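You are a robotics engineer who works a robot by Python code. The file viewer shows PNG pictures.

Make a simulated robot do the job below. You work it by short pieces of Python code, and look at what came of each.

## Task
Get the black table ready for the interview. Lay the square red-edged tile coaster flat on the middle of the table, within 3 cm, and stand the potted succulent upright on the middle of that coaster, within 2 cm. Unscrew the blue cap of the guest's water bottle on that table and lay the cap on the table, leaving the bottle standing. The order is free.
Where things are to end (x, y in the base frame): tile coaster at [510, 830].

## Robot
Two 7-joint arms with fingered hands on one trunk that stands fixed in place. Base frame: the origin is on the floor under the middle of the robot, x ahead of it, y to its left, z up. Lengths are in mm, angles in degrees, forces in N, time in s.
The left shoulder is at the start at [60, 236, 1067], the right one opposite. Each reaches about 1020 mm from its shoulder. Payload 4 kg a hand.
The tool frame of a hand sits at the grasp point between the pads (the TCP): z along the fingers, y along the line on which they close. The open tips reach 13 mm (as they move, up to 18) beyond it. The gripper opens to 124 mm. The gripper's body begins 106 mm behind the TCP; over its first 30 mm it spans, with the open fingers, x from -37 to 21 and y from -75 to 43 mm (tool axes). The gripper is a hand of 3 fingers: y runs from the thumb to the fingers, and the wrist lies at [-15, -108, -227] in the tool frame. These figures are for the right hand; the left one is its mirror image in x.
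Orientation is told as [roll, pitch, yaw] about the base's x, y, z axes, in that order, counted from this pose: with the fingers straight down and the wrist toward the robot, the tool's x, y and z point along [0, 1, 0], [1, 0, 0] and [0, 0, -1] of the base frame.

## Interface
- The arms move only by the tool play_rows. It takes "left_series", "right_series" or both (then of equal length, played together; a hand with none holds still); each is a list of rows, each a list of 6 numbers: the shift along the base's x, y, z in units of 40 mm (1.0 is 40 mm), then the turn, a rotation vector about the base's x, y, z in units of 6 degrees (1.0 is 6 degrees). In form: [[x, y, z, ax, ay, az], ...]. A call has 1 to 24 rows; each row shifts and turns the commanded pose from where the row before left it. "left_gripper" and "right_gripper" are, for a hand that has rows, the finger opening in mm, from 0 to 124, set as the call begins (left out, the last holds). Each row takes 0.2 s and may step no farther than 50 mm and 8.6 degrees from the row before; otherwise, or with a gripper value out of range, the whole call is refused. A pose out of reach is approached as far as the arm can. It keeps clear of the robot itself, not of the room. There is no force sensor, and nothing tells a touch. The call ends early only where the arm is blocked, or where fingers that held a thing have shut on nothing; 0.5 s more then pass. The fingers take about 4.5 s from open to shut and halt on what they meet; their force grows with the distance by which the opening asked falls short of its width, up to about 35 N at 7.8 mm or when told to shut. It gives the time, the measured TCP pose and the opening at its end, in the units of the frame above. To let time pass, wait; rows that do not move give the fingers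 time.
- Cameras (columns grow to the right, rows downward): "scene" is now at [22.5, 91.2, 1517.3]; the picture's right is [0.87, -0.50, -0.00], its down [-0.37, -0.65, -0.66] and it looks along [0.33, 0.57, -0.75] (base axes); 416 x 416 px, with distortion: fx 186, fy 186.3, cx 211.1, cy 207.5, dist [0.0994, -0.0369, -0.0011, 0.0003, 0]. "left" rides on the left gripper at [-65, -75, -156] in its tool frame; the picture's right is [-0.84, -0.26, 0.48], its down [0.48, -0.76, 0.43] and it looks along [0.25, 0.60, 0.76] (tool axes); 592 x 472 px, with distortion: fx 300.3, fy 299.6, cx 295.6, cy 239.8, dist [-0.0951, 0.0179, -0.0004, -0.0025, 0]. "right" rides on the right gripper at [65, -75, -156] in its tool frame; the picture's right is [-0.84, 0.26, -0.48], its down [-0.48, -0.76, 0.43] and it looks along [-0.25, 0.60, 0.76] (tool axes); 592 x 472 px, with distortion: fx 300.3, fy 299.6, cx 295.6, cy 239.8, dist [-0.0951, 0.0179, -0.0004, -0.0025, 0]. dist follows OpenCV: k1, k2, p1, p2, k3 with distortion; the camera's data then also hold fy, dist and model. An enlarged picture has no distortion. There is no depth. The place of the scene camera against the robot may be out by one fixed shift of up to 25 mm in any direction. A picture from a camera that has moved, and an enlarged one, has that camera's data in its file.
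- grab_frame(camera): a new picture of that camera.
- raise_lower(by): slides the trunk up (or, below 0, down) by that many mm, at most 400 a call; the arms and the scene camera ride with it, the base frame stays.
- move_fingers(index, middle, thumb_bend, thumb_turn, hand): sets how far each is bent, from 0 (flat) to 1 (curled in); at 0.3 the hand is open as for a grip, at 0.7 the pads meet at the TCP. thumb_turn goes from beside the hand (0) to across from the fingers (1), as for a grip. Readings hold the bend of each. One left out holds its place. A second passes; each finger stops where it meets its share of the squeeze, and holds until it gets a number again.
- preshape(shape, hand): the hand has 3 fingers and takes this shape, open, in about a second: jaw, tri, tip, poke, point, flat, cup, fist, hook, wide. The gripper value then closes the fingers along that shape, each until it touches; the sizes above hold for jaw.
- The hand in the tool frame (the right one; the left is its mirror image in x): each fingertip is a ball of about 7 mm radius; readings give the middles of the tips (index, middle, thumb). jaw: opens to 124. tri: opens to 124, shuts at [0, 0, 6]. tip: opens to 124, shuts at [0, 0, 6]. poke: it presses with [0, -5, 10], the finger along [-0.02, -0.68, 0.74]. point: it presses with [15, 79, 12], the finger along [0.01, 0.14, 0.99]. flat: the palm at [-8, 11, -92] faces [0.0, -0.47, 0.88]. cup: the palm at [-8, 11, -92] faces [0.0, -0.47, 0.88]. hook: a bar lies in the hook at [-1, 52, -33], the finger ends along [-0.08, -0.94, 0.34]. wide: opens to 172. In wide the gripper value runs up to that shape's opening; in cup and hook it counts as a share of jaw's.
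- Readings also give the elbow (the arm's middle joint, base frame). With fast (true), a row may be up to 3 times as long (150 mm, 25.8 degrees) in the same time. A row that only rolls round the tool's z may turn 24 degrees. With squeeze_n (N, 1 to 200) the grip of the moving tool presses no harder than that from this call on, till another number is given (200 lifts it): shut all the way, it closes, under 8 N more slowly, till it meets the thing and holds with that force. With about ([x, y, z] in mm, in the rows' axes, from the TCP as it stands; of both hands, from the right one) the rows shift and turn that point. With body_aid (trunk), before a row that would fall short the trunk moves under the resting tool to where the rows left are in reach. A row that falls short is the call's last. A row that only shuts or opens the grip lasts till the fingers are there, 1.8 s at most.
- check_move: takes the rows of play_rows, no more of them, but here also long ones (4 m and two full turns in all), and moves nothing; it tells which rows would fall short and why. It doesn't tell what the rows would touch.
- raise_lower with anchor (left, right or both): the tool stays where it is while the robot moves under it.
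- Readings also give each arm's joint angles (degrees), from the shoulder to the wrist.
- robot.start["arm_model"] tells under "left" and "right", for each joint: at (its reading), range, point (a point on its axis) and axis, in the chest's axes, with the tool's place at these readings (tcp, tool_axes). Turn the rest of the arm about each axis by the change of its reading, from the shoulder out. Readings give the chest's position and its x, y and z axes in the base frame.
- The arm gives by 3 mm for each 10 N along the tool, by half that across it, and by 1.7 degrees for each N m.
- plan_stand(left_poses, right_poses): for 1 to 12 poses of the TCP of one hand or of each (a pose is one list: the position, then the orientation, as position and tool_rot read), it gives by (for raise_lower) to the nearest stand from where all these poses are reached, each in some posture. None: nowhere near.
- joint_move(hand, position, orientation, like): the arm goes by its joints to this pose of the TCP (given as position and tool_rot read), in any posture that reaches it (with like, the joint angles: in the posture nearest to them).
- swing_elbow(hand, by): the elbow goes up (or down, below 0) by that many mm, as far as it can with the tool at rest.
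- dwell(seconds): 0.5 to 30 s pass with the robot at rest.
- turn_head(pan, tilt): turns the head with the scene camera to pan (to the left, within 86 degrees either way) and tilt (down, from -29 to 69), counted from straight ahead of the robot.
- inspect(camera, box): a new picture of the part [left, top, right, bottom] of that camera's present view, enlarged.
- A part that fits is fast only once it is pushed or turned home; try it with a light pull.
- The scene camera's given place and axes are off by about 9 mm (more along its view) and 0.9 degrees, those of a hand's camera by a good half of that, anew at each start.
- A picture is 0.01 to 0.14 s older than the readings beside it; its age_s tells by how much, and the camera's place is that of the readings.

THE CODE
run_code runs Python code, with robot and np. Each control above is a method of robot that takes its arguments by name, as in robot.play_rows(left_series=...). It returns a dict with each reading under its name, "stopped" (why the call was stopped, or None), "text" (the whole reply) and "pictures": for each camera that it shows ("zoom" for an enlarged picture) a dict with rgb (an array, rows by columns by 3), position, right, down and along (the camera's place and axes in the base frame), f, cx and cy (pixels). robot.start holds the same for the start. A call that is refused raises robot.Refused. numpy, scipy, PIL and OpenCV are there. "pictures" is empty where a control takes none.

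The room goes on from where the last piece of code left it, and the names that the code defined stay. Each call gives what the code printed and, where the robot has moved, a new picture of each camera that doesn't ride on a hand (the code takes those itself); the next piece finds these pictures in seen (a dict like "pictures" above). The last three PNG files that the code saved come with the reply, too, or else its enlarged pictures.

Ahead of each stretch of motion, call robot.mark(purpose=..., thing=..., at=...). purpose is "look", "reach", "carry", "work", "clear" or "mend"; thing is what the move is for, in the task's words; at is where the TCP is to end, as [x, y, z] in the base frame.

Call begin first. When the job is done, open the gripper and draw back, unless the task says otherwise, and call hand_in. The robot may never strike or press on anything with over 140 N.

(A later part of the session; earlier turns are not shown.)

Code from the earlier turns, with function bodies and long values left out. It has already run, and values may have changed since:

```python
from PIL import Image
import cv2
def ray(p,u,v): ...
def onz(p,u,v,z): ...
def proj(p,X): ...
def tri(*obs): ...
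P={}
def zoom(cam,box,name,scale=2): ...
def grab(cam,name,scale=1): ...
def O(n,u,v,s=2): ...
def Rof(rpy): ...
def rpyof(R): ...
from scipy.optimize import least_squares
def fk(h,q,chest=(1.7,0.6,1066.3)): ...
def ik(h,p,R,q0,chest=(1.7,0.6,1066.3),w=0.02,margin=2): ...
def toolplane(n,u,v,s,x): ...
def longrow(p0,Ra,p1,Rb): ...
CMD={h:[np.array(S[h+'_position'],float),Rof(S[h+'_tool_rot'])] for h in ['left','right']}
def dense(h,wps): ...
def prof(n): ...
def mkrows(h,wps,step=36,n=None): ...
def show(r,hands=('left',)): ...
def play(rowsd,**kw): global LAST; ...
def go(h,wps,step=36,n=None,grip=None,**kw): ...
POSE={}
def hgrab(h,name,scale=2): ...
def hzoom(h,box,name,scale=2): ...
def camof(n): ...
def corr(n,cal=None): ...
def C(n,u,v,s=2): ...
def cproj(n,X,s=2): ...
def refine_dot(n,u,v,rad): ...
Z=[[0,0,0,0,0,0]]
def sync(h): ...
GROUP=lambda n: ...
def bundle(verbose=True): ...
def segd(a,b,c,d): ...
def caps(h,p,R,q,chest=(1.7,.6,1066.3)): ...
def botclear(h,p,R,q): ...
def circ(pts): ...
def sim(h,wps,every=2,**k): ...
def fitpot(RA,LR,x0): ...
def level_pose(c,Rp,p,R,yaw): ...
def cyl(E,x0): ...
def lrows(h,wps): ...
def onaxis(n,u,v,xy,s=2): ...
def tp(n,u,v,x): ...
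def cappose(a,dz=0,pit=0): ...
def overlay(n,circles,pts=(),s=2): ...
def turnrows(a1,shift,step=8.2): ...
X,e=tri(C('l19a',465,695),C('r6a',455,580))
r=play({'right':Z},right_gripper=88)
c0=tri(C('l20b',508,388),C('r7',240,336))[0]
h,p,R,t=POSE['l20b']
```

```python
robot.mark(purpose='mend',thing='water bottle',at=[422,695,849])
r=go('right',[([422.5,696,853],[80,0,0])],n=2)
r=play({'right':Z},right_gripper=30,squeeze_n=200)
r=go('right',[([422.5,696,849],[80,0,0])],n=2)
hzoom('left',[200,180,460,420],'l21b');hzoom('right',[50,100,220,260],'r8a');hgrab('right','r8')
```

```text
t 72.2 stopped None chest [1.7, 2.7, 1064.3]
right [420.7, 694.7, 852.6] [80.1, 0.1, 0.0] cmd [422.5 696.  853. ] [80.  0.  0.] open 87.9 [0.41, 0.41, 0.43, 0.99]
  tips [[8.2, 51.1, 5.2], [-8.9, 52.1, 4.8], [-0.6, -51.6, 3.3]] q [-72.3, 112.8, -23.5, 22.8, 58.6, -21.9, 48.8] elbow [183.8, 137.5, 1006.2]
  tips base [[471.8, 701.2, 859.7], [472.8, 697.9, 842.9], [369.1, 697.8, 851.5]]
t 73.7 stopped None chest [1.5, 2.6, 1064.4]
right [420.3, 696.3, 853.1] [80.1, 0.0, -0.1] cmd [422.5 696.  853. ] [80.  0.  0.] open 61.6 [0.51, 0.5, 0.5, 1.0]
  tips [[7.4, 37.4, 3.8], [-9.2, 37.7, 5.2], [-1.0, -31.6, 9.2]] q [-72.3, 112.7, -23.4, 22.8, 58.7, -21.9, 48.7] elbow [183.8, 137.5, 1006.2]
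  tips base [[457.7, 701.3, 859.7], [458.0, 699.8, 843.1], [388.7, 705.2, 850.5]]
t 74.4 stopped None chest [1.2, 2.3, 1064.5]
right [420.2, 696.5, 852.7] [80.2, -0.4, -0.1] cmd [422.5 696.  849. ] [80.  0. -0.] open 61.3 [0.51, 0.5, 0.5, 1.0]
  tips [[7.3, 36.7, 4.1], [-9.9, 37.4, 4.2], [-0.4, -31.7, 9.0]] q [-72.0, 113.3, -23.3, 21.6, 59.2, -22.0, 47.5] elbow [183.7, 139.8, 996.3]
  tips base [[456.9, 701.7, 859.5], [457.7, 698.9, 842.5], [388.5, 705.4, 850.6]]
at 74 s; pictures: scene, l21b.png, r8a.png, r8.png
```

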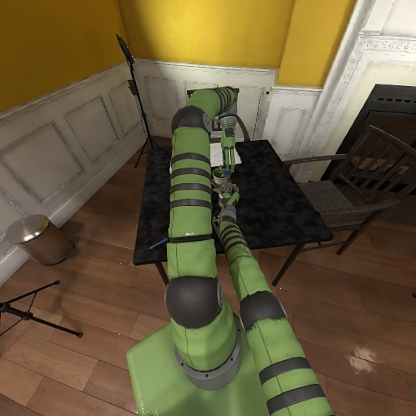

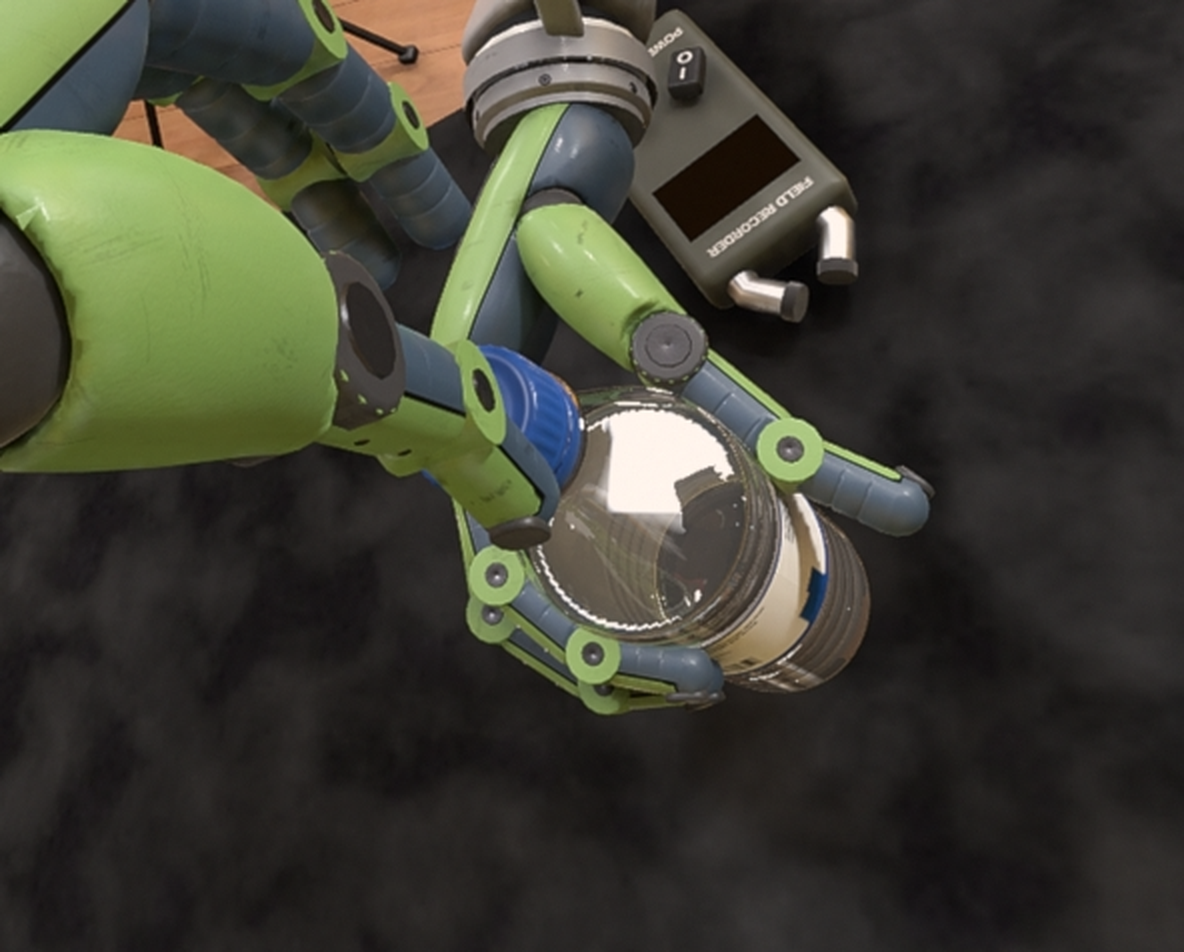

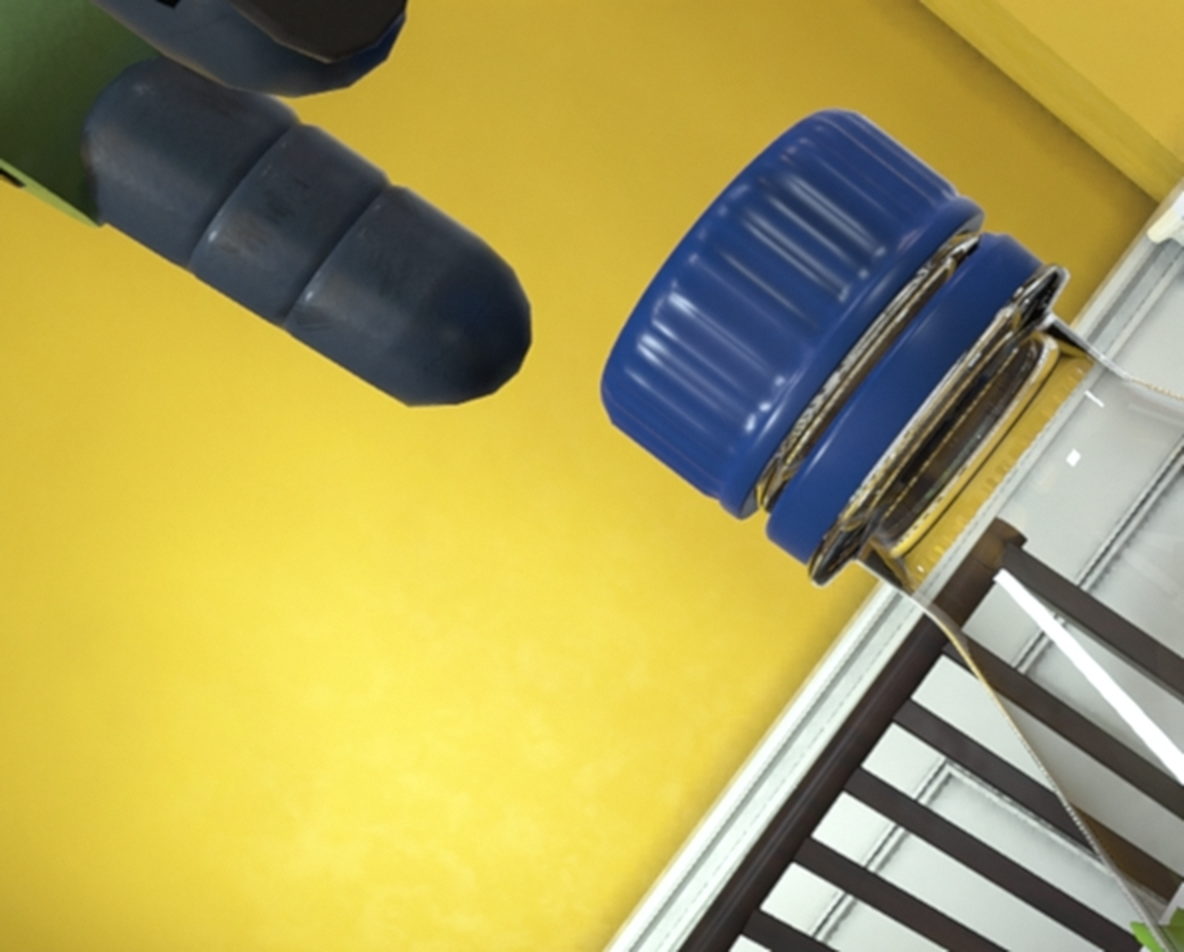

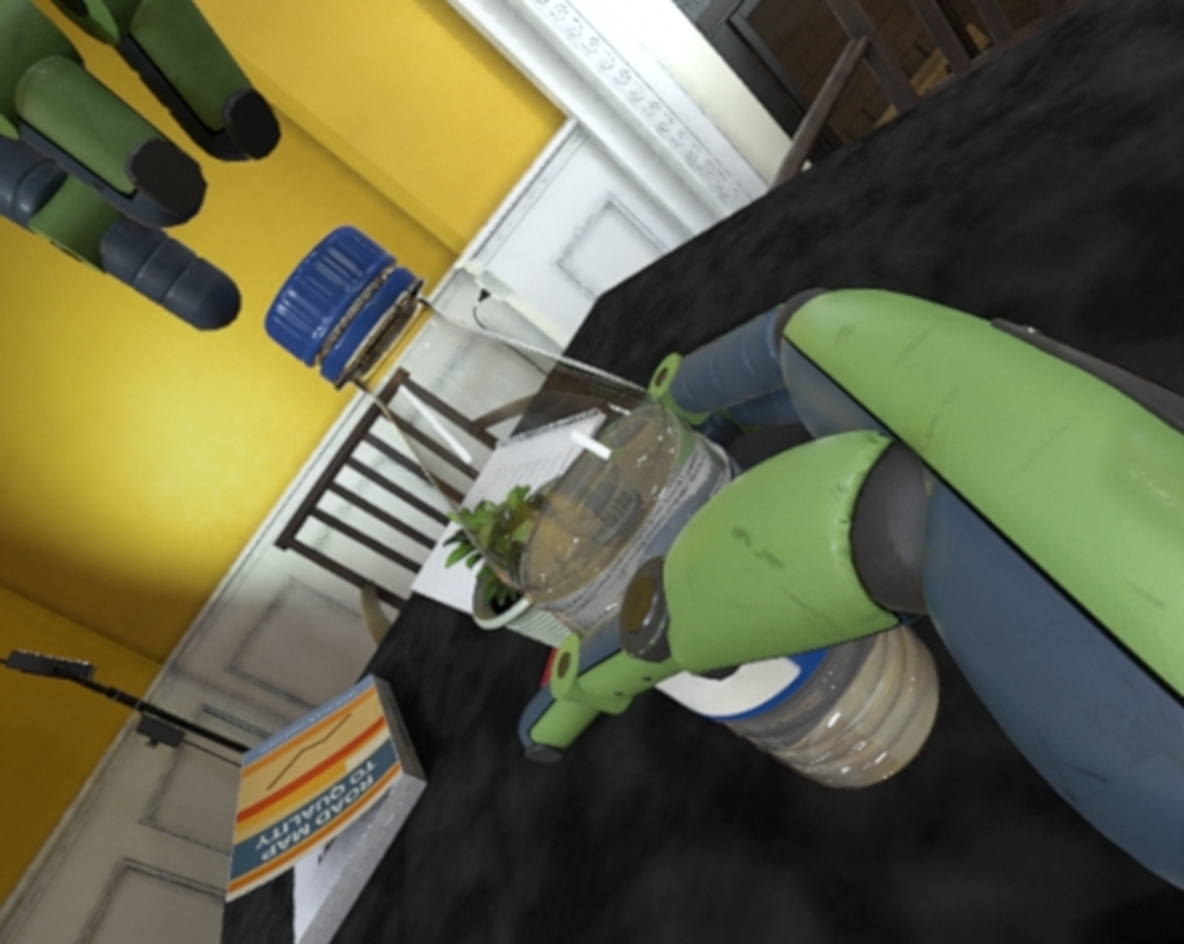

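```python
TH=np.linspace(0,2*np.pi,120,endpoint=False);UC=np.c_[np.cos(TH),np.sin(TH),0*TH]
def capmodel(c): return np.concatenate([c+[0,0,-dz]+UC*r_ for dz,r_ in [(0,13.5),(.6,14.5),(1.8,15.1),(11,15.7),(12.6,15.6)]])
def fitcap(obs,c0):
    def f(c):
        res=[]
        for n,pts in obs.items():
            hull=cv2.convexHull(cproj(n,capmodel(c)).astype(np.float32));sc=np.linalg.norm(c-P[n]['position'])/(2*P[n]['f'])
            res+=[cv2.pointPolygonTest(hull,(float(u),float(v)),True)*sc for u,v in pts]
        return res
    s=least_squares(f,c0,diff_step=2e-4);return s.x,s.fun
print(fitcap({'r7a':[(412,565),(450,480),(550,362),(640,280),(720,315),(795,360),(556,685),(480,637)],'l20b':[(480,330),(525,315),(555,325),(580,346)]},c0))
c1,e=fitcap({'r8a':[(601,385),(640,305),(730,192),(825,111),(900,150),(972,202),(735,516),(670,465)],'l21b':[(487,346),(515,352),(545,369)]},c0);print(c1,e)
h,p,R,t=POSE['l21b'];print(R.T@(c1-p),cproj('r8a',p+t@R.T))
```

```text
(array([431.8, 669.3, 966.2]), array([-0.4, -0.1,  0.7, -0.2,  0.1, -0.1,  0.1, -0.1, -0.1, -0.2, -0. ,  0.4]))
[441.4 667.2 967.2] [-0.4 -0.2  0.3  0.1 -0.  -0.1  0.2  0.4  0.7 -0.2 -0.8]
[ 6.9 29.5 24.8] [[ 232.9    6.1]
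 [ 455.4 -197.9]
 [ 424.3  340.3]]
at 74 s; pictures: none, as the robot has not moved
```

```python
robot.mark(purpose='mend',thing='blue cap',at=[448,695,966])
G=np.array([-4.2,31,5.5]);CAP=np.array([434.7-2.3,667.2+.4,960.0])
lr,_,_=mkrows('left',[cappose(-110,17),cappose(-110,0)],n=5)
rr,_,_=mkrows('right',[([419.3,696,848.5],[80,-1.8,0])],n=3);rr+=Z*2
r=play({'left':lr,'right':rr})
hzoom('left',[230,200,370,330],'l22a');hzoom('right',[70,80,240,240],'r9a')
```

```text
t 75.8 stopped None chest [1.3, 2.3, 1064.4]
left [449.8, 695.0, 966.8] [0.0, -0.2, -109.6] cmd [446.9 695.3 965.5] [   0.    0. -110.] open 44.8 [0.36, 0.37, 0.72, 1.0]
  tips [[-8.3, 58.9, 4.7], [9.6, 58.7, 4.9], [-4.2, 0.3, 7.3]] q [56.6, 38.5, 18.9, 55.2, -8.0, 106.5, -148.1] elbow [222.5, 544.1, 1258.0]
  tips base [[422.2, 642.3, 962.3], [439.1, 636.5, 962.1], [445.7, 696.1, 959.5]]
right [417.9, 694.3, 852.2] [80.1, -1.9, -0.1] cmd [419.3 696.  848.5] [80.  -1.8  0. ] open 76.7 [0.51, 0.5, 0.41, 1.0]
  tips [[8.2, 37.2, 3.5], [-8.5, 38.5, 4.8], [0.4, -29.6, 10.0]] q [-72.5, 113.4, -23.9, 22.2, 58.2, -23.2, 48.1] elbow [180.1, 139.4, 1000.0]
  tips base [[454.8, 699.1, 860.9], [456.7, 697.5, 844.3], [388.4, 704.3, 849.9]]
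at 76 s; pictures: scene, l22a.png, r9a.png
```

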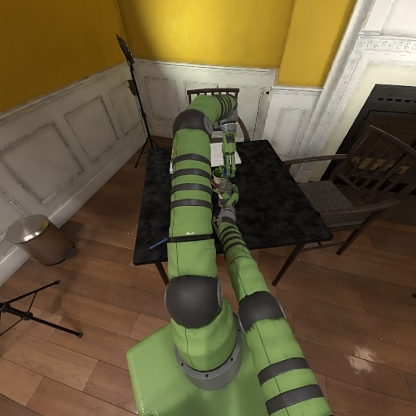

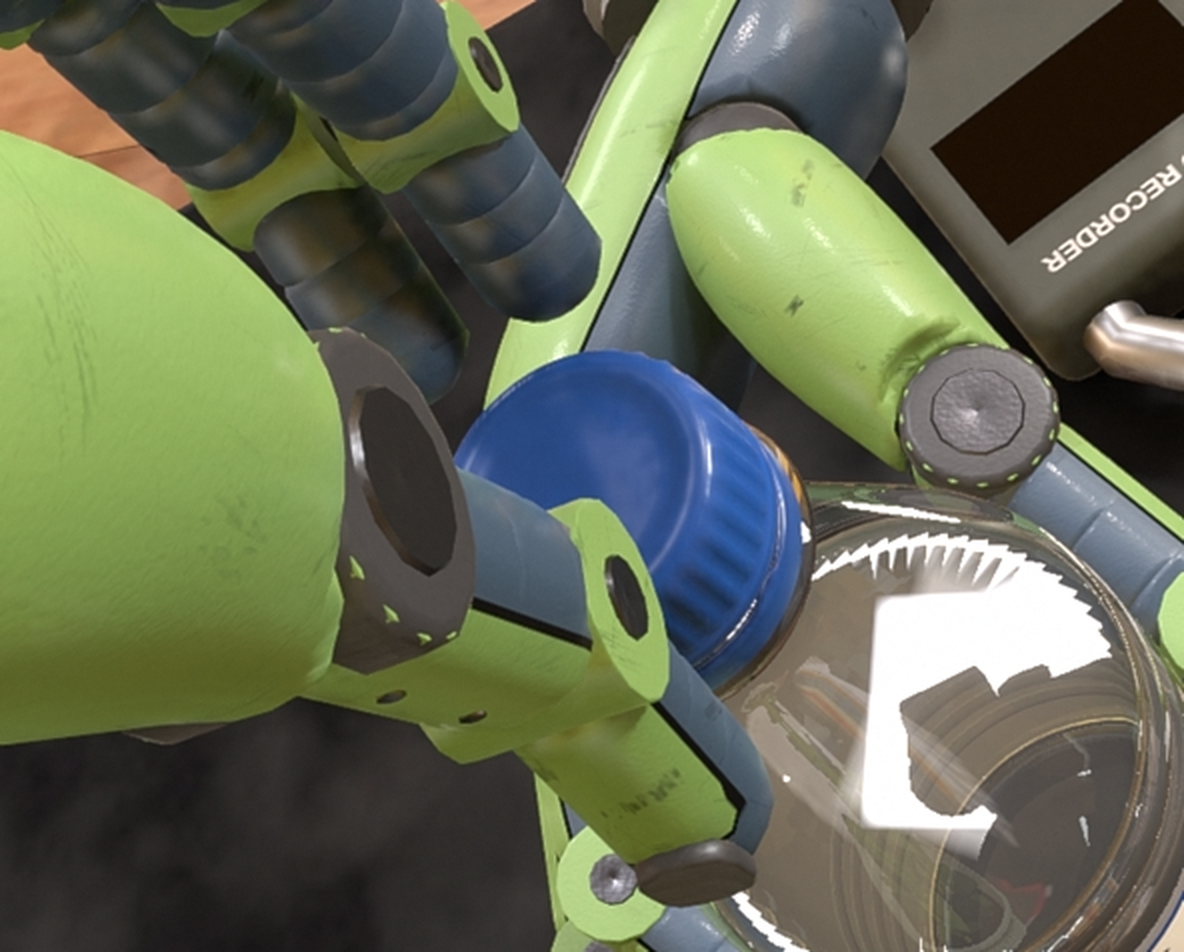

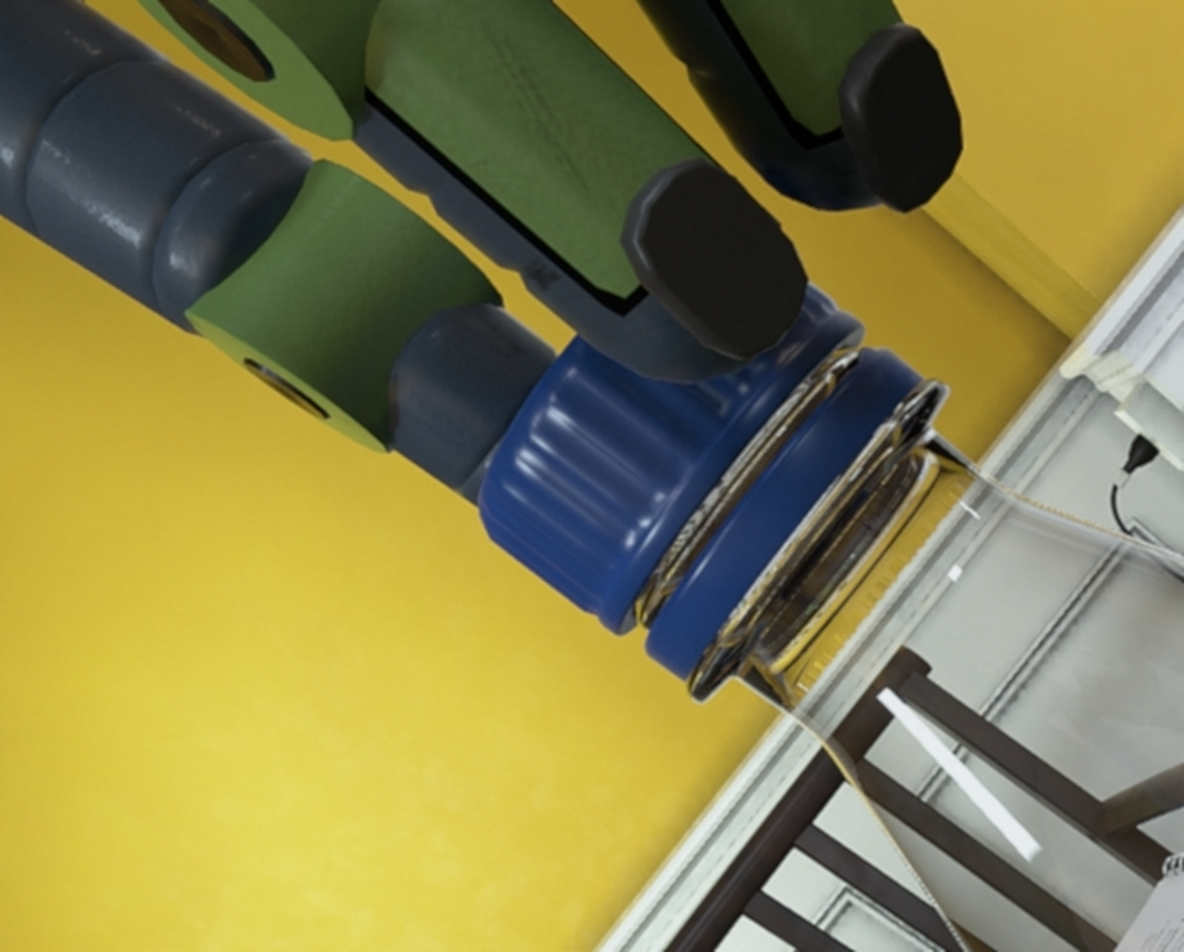

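```python
c2,e=fitcap({'r9a':[(478,505),(515,415),(570,342),(853,315),(612,630),(550,586)],'l22a':[(460,445),(510,387),(600,350),(660,359),(720,402)]},c1);print(c2,e)
h,p,R,t=POSE['l22a'];print(R.T@(c2-p),cproj('r9a',p+t@R.T),cproj('l22a',p+t@R.T))
c3,e=fitcap({'r4a':[(393,610),(535,720),(470,679),(775,407)],'l17a':[(455,415),(500,381),(560,369),(620,384),(670,421)]},c1);h,p_,R_,t_=POSE['l17a'];print(c3,R_.T@(c3-p_))
```

```text
[434.2 668.8 966.3] [-0.1 -0.   0.2 -0.2 -0.1 -0.3 -0.3 -0.   0.   0.   0.2]
[-5.9 29.9  0.6] [[657.4 264.3]
 [828.   84.5]
 [653.5 523.7]] [[536.  262.3]
 [395.7 347.4]
 [679.1 795.7]]
[430.7 675.6 966.7] [ 1.3 28.9 -0.7]
at 76 s; pictures: none, as the robot has not moved
```

```python
r=robot.move_fingers(index=.45,middle=.485,thumb_bend=.79,hand='left');LAST=r;show(r,['left','right'])
hzoom('left',[230,200,370,330],'l23a');hzoom('right',[70,80,240,240],'r10a')
h,p,R,t=POSE['l23a'];print(circ(t))
```

```text
t 77.0 stopped None chest [1.5, 2.4, 1064.3]
left [449.1, 694.0, 965.3] [0.0, -0.2, -109.6] cmd [446.9 695.3 965.5] [   0.    0. -110.] open 25.2 [0.44, 0.48, 0.76, 1.0]
  tips [[-8.4, 48.6, 5.3], [8.7, 40.7, 4.3], [-7.1, 7.7, 5.6]] q [56.6, 38.5, 18.9, 55.4, -8.0, 106.4, -148.2] elbow [224.5, 545.2, 1261.3]
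  tips base [[424.9, 651.0, 960.2], [443.6, 652.7, 961.1], [439.8, 689.1, 959.7]]
right [417.7, 694.5, 852.3] [80.0, -2.1, 0.0] cmd [419.3 696.  848.5] [80.  -1.8  0. ] open 76.3 [0.51, 0.5, 0.41, 1.0]
  tips [[8.2, 37.2, 3.5], [-9.0, 38.1, 4.7], [0.4, -29.6, 10.0]] q [-72.6, 113.4, -23.9, 22.3, 58.2, -23.2, 48.1] elbow [181.4, 139.0, 998.4]
  tips base [[454.6, 699.4, 861.1], [456.1, 697.6, 844.0], [388.2, 704.4, 849.9]]
(array([-7.5, 28.2]), np.float64(20.46226339273441))
at 77 s; pictures: scene, l23a.png, r10a.png
```

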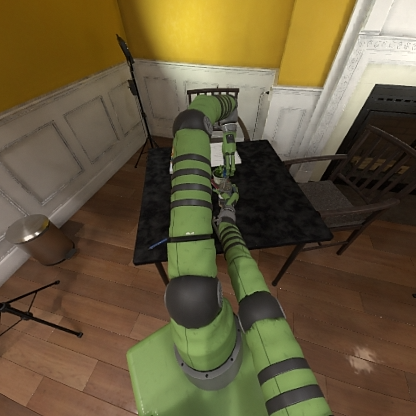

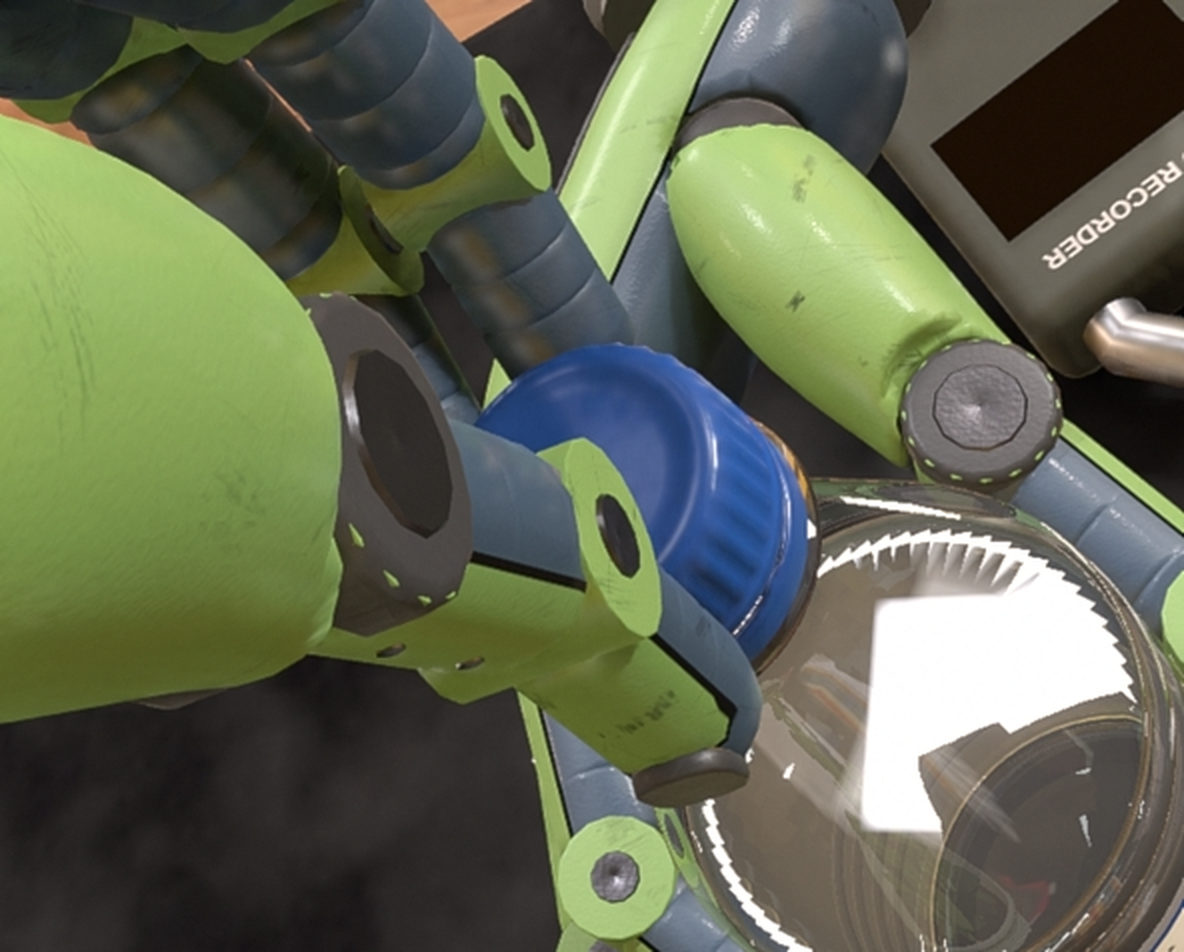

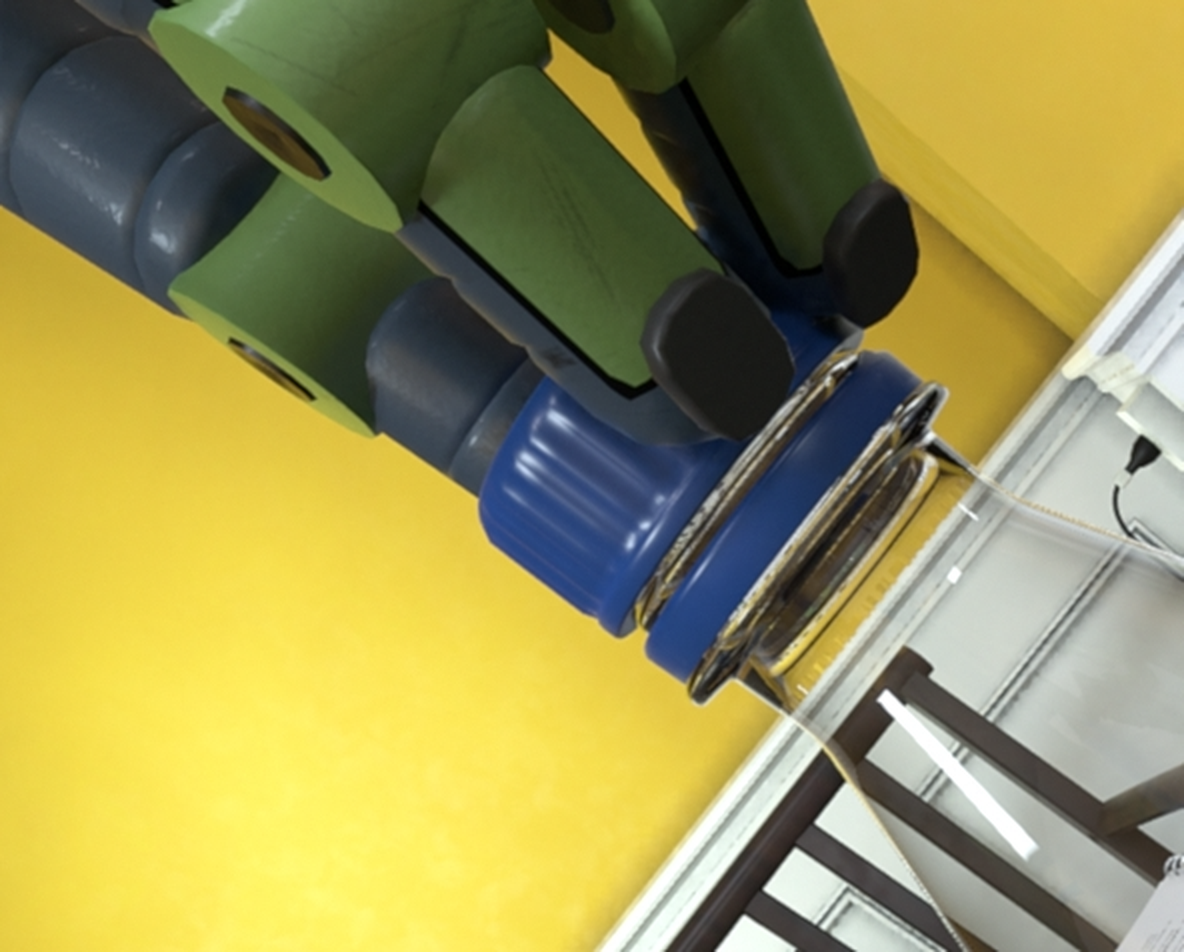

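```python
r=robot.move_fingers(index=.48,middle=.53,thumb_bend=.805,hand='left');LAST=r;show(r)
hzoom('right',[70,80,240,240],'r11a');hzoom('left',[230,200,370,330],'l24a')
t=np.array(r['left_fingertips']);print(circ(t))
G=np.array([-6,29.3,5.5]);YAW=-110
robot.mark(purpose='work',thing='blue cap',at=[465,670,968])
r=play({'left':turnrows(-86,[0,0,.2],4.1)});YAW=-86
hzoom('left',[230,200,370,330],'l25a');hzoom('right',[70,80,240,240],'r12a')
h,p,R,t=POSE['l25a'];print(circ(t),p+R@G);show(r,['right'])
def sheet(names,fn,cols=2,s=1.3):
    ims=[Image.fromarray(P[n]['rgb']) for n in names];w,h_=592,472
    sh=Image.new('RGB',(w*cols,h_*((len(ims)+cols-1)//cols)))
    for i,im in enumerate(ims): sh.paste(im,(w*(i%cols),h_*(i//cols)))
    sh.resize((int(sh.width*s),int(sh.height*s)),Image.LANCZOS).save(fn)
sheet(['l24a','l25a','r11a','r12a'],'cmp.png')
```

```text
t 78.1 stopped None chest [1.3, 2.2, 1064.4]
left [449.2, 694.6, 966.8] [0.2, -0.2, -109.6] cmd [446.9 695.3 965.5] [   0.    0. -110.] open 26.1 [0.44, 0.48, 0.76, 1.0]
  tips [[-7.9, 47.5, 6.6], [9.5, 40.2, 7.3], [-5.6, 6.3, 6.8]] q [56.7, 38.5, 18.9, 55.3, -7.9, 106.7, -148.2] elbow [224.2, 544.3, 1259.6]
  tips base [[425.8, 652.5, 960.3], [444.7, 653.5, 959.7], [441.8, 690.5, 960.0]]
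(array([-6.3, 26.9]), np.float64(20.6369817196957))
t 80.1 stopped None chest [1.2, 2.2, 1064.4]
left [437.9, 699.7, 966.6] [-0.1, -0.4, -86.1] cmd [435.2 699.5 965.7] [  0.   0. -86.] open 26.1 [0.44, 0.48, 0.75, 1.0]
  tips [[-10.8, 46.6, 5.9], [10.1, 40.6, 8.7], [-2.7, 5.4, 7.0]] q [61.8, 33.9, 17.6, 62.1, 3.8, 95.9, -132.6] elbow [190.1, 546.1, 1281.1]
  tips base [[430.3, 652.4, 961.0], [450.7, 659.8, 958.2], [435.6, 694.1, 959.6]]
(array([-5.3, 26.3]), np.float64(21.044723702500896)) [433.9 670.  961.3]
t 80.1 stopped None chest [1.2, 2.2, 1064.4]
right [417.1, 695.4, 852.2] [79.9, -1.9, 0.4] cmd [419.3 696.  848.5] [80.  -1.8  0. ] open 58.6 [0.5, 0.5, 0.51, 1.0]
  tips [[8.3, 37.9, 4.6], [-8.8, 38.1, 6.2], [0.2, -31.9, 8.3]] q [-72.3, 113.6, -24.1, 21.9, 57.6, -22.4, 48.6] elbow [183.4, 136.4, 998.7]
  tips base [[454.7, 701.6, 860.8], [455.5, 700.2, 843.7], [385.2, 703.4, 849.9]]
at 80 s; pictures: scene, l25a.png, r12a.png, cmp.png
```

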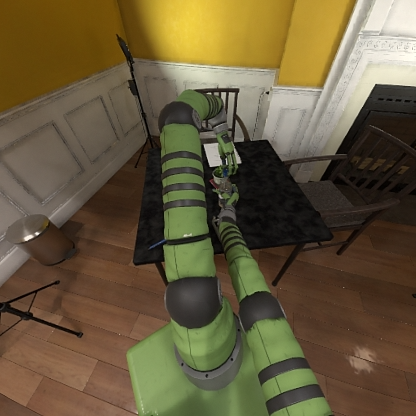

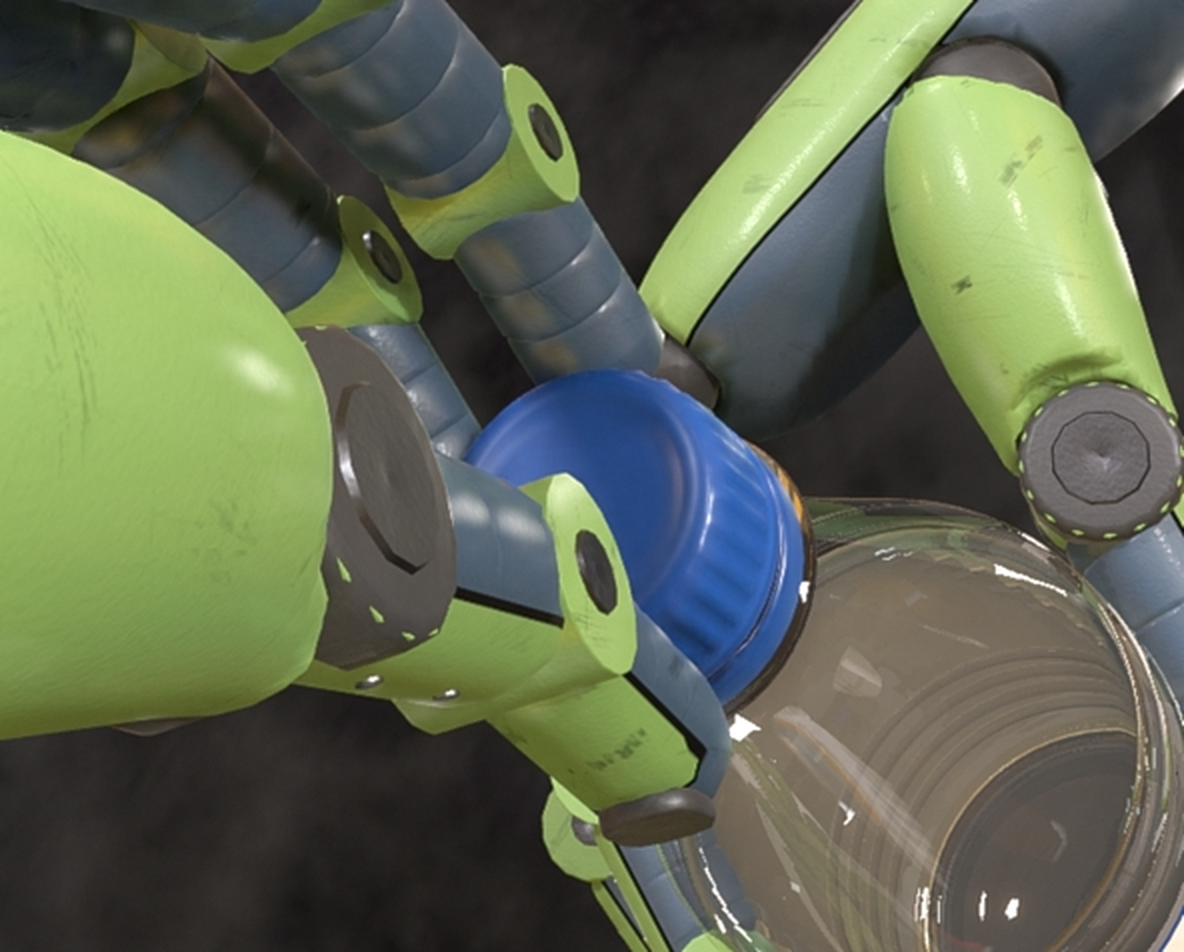

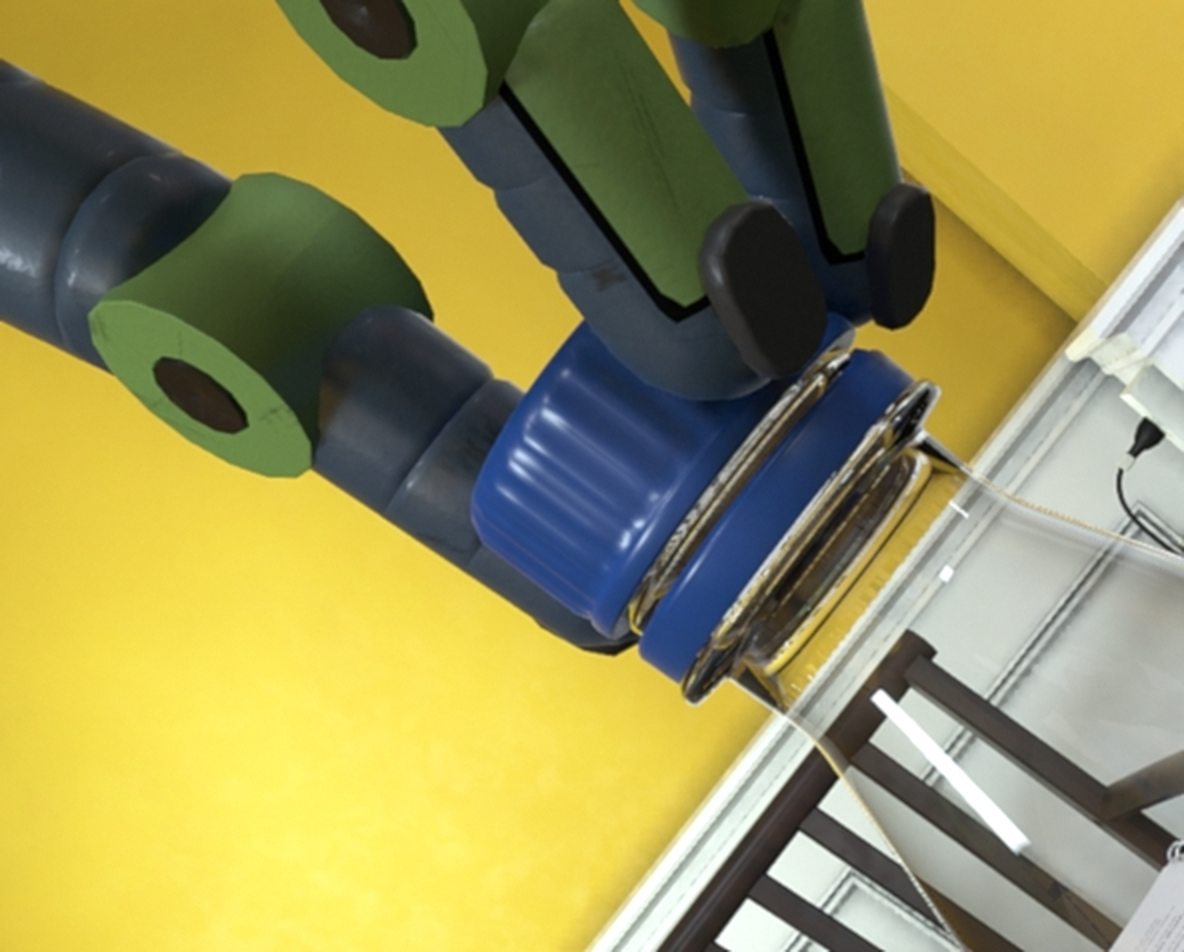

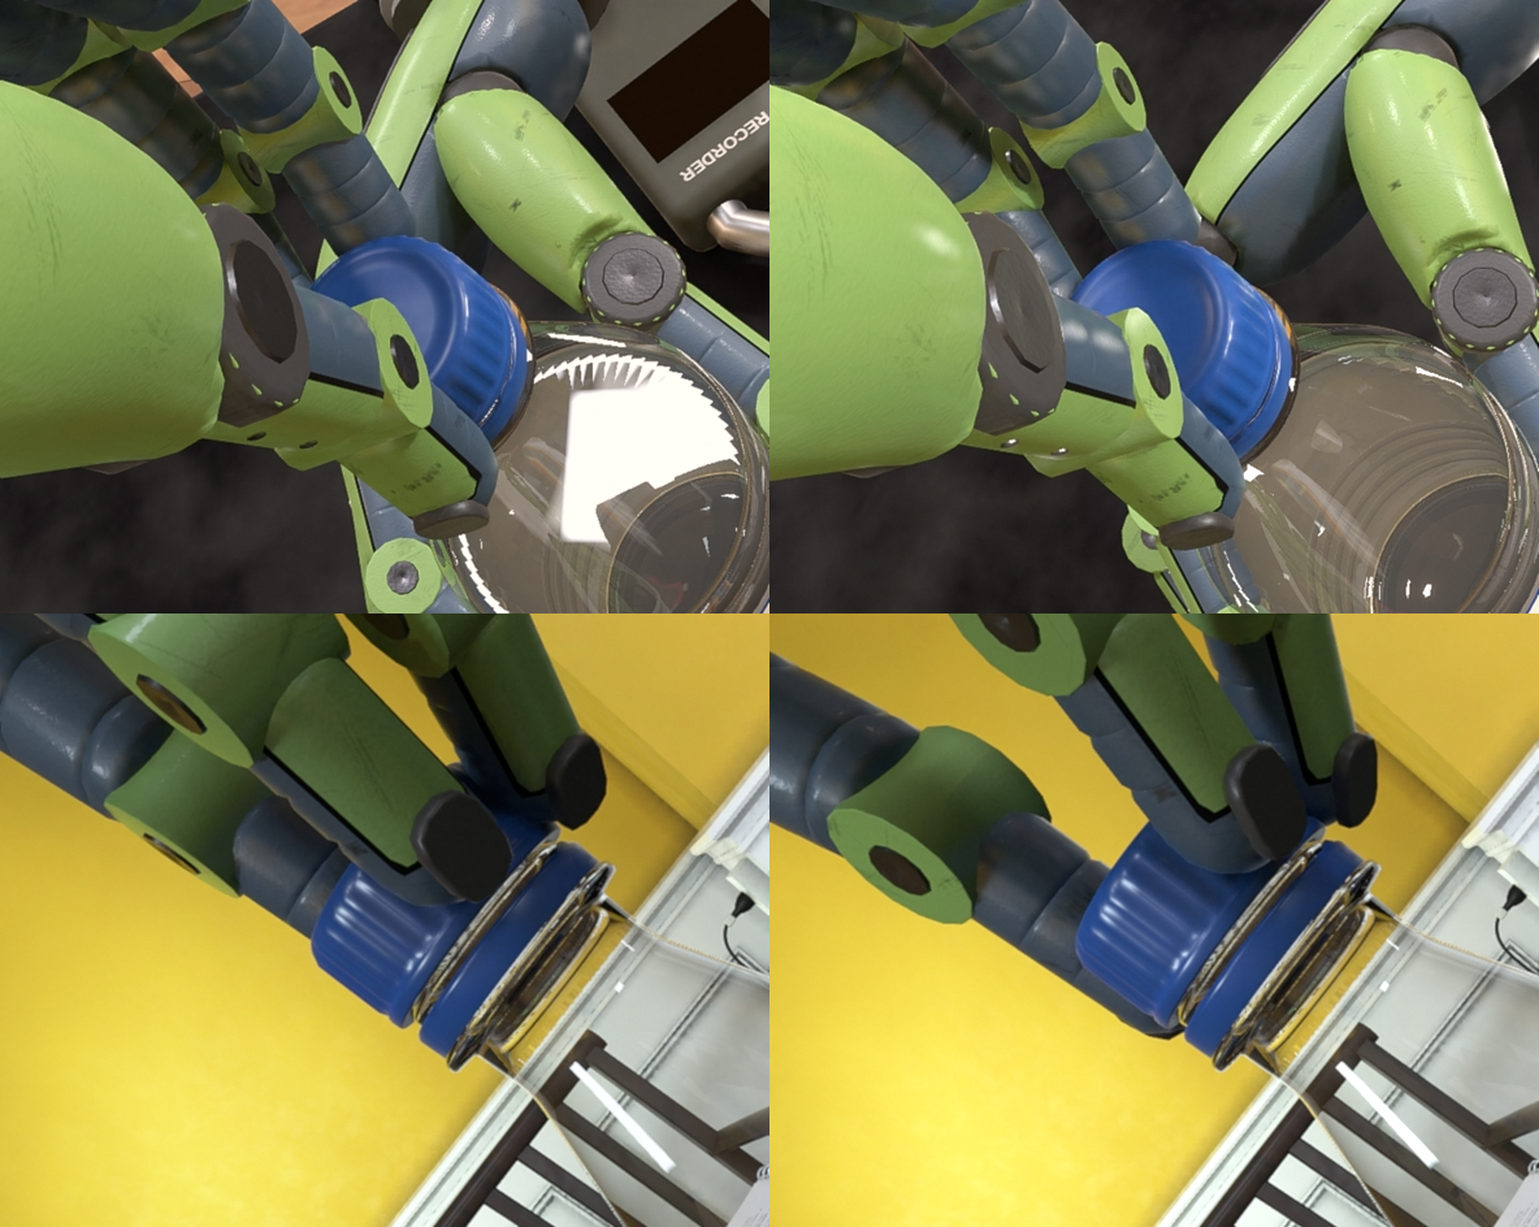

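```python
G=np.array([-6,28.5,5.5])
r=play({'left':turnrows(-62,[.5,-.3,.2],4.1)});YAW=-62
hzoom('left',[230,200,370,330],'l26a');hzoom('right',[70,80,240,240],'r13a');hgrab('right','r13')
h,p,R,t=POSE['l26a'];print(circ(t),p+R@G);show(r,['right'])
sheet(['l25a','l26a','r12a','r13a'],'cmp.png')
```

```text
t 82.2 stopped None chest [0.2, 3.4, 1066.5]
left [425.9, 699.5, 966.5] [-0.1, -0.4, -61.6] cmd [423.7 698.3 965.9] [  0.   0. -62.] open 24.9 [0.43, 0.53, 0.81, 1.0]
  tips [[-10.9, 47.7, 6.1], [11.4, 31.9, 7.9], [-1.2, 8.7, 7.2]] q [66.1, 27.1, 15.6, 73.2, 14.6, 81.0, -119.2] elbow [158.8, 532.0, 1314.9]
  tips base [[439.0, 652.3, 960.8], [451.1, 676.8, 958.8], [429.0, 691.2, 959.4]]
(array([-8.4, 27.6]), np.float64(20.236941848878107)) [434.2 671.5 961.2]
t 82.2 stopped None chest [0.2, 3.4, 1066.5]
right [416.5, 696.3, 851.1] [80.2, -2.3, 0.2] cmd [419.3 696.  848.5] [80.  -1.8  0. ] open 59.0 [0.51, 0.5, 0.51, 1.0]
  tips [[9.1, 36.8, 5.1], [-8.8, 38.1, 6.2], [0.6, -31.2, 9.0]] q [-72.6, 113.5, -24.1, 22.4, 57.7, -23.2, 48.6] elbow [181.1, 140.8, 998.1]
  tips base [[452.9, 703.0, 860.7], [454.9, 701.0, 842.9], [385.3, 705.2, 848.9]]
at 82 s; pictures: scene, r13a.png, r13.png, cmp.png
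```

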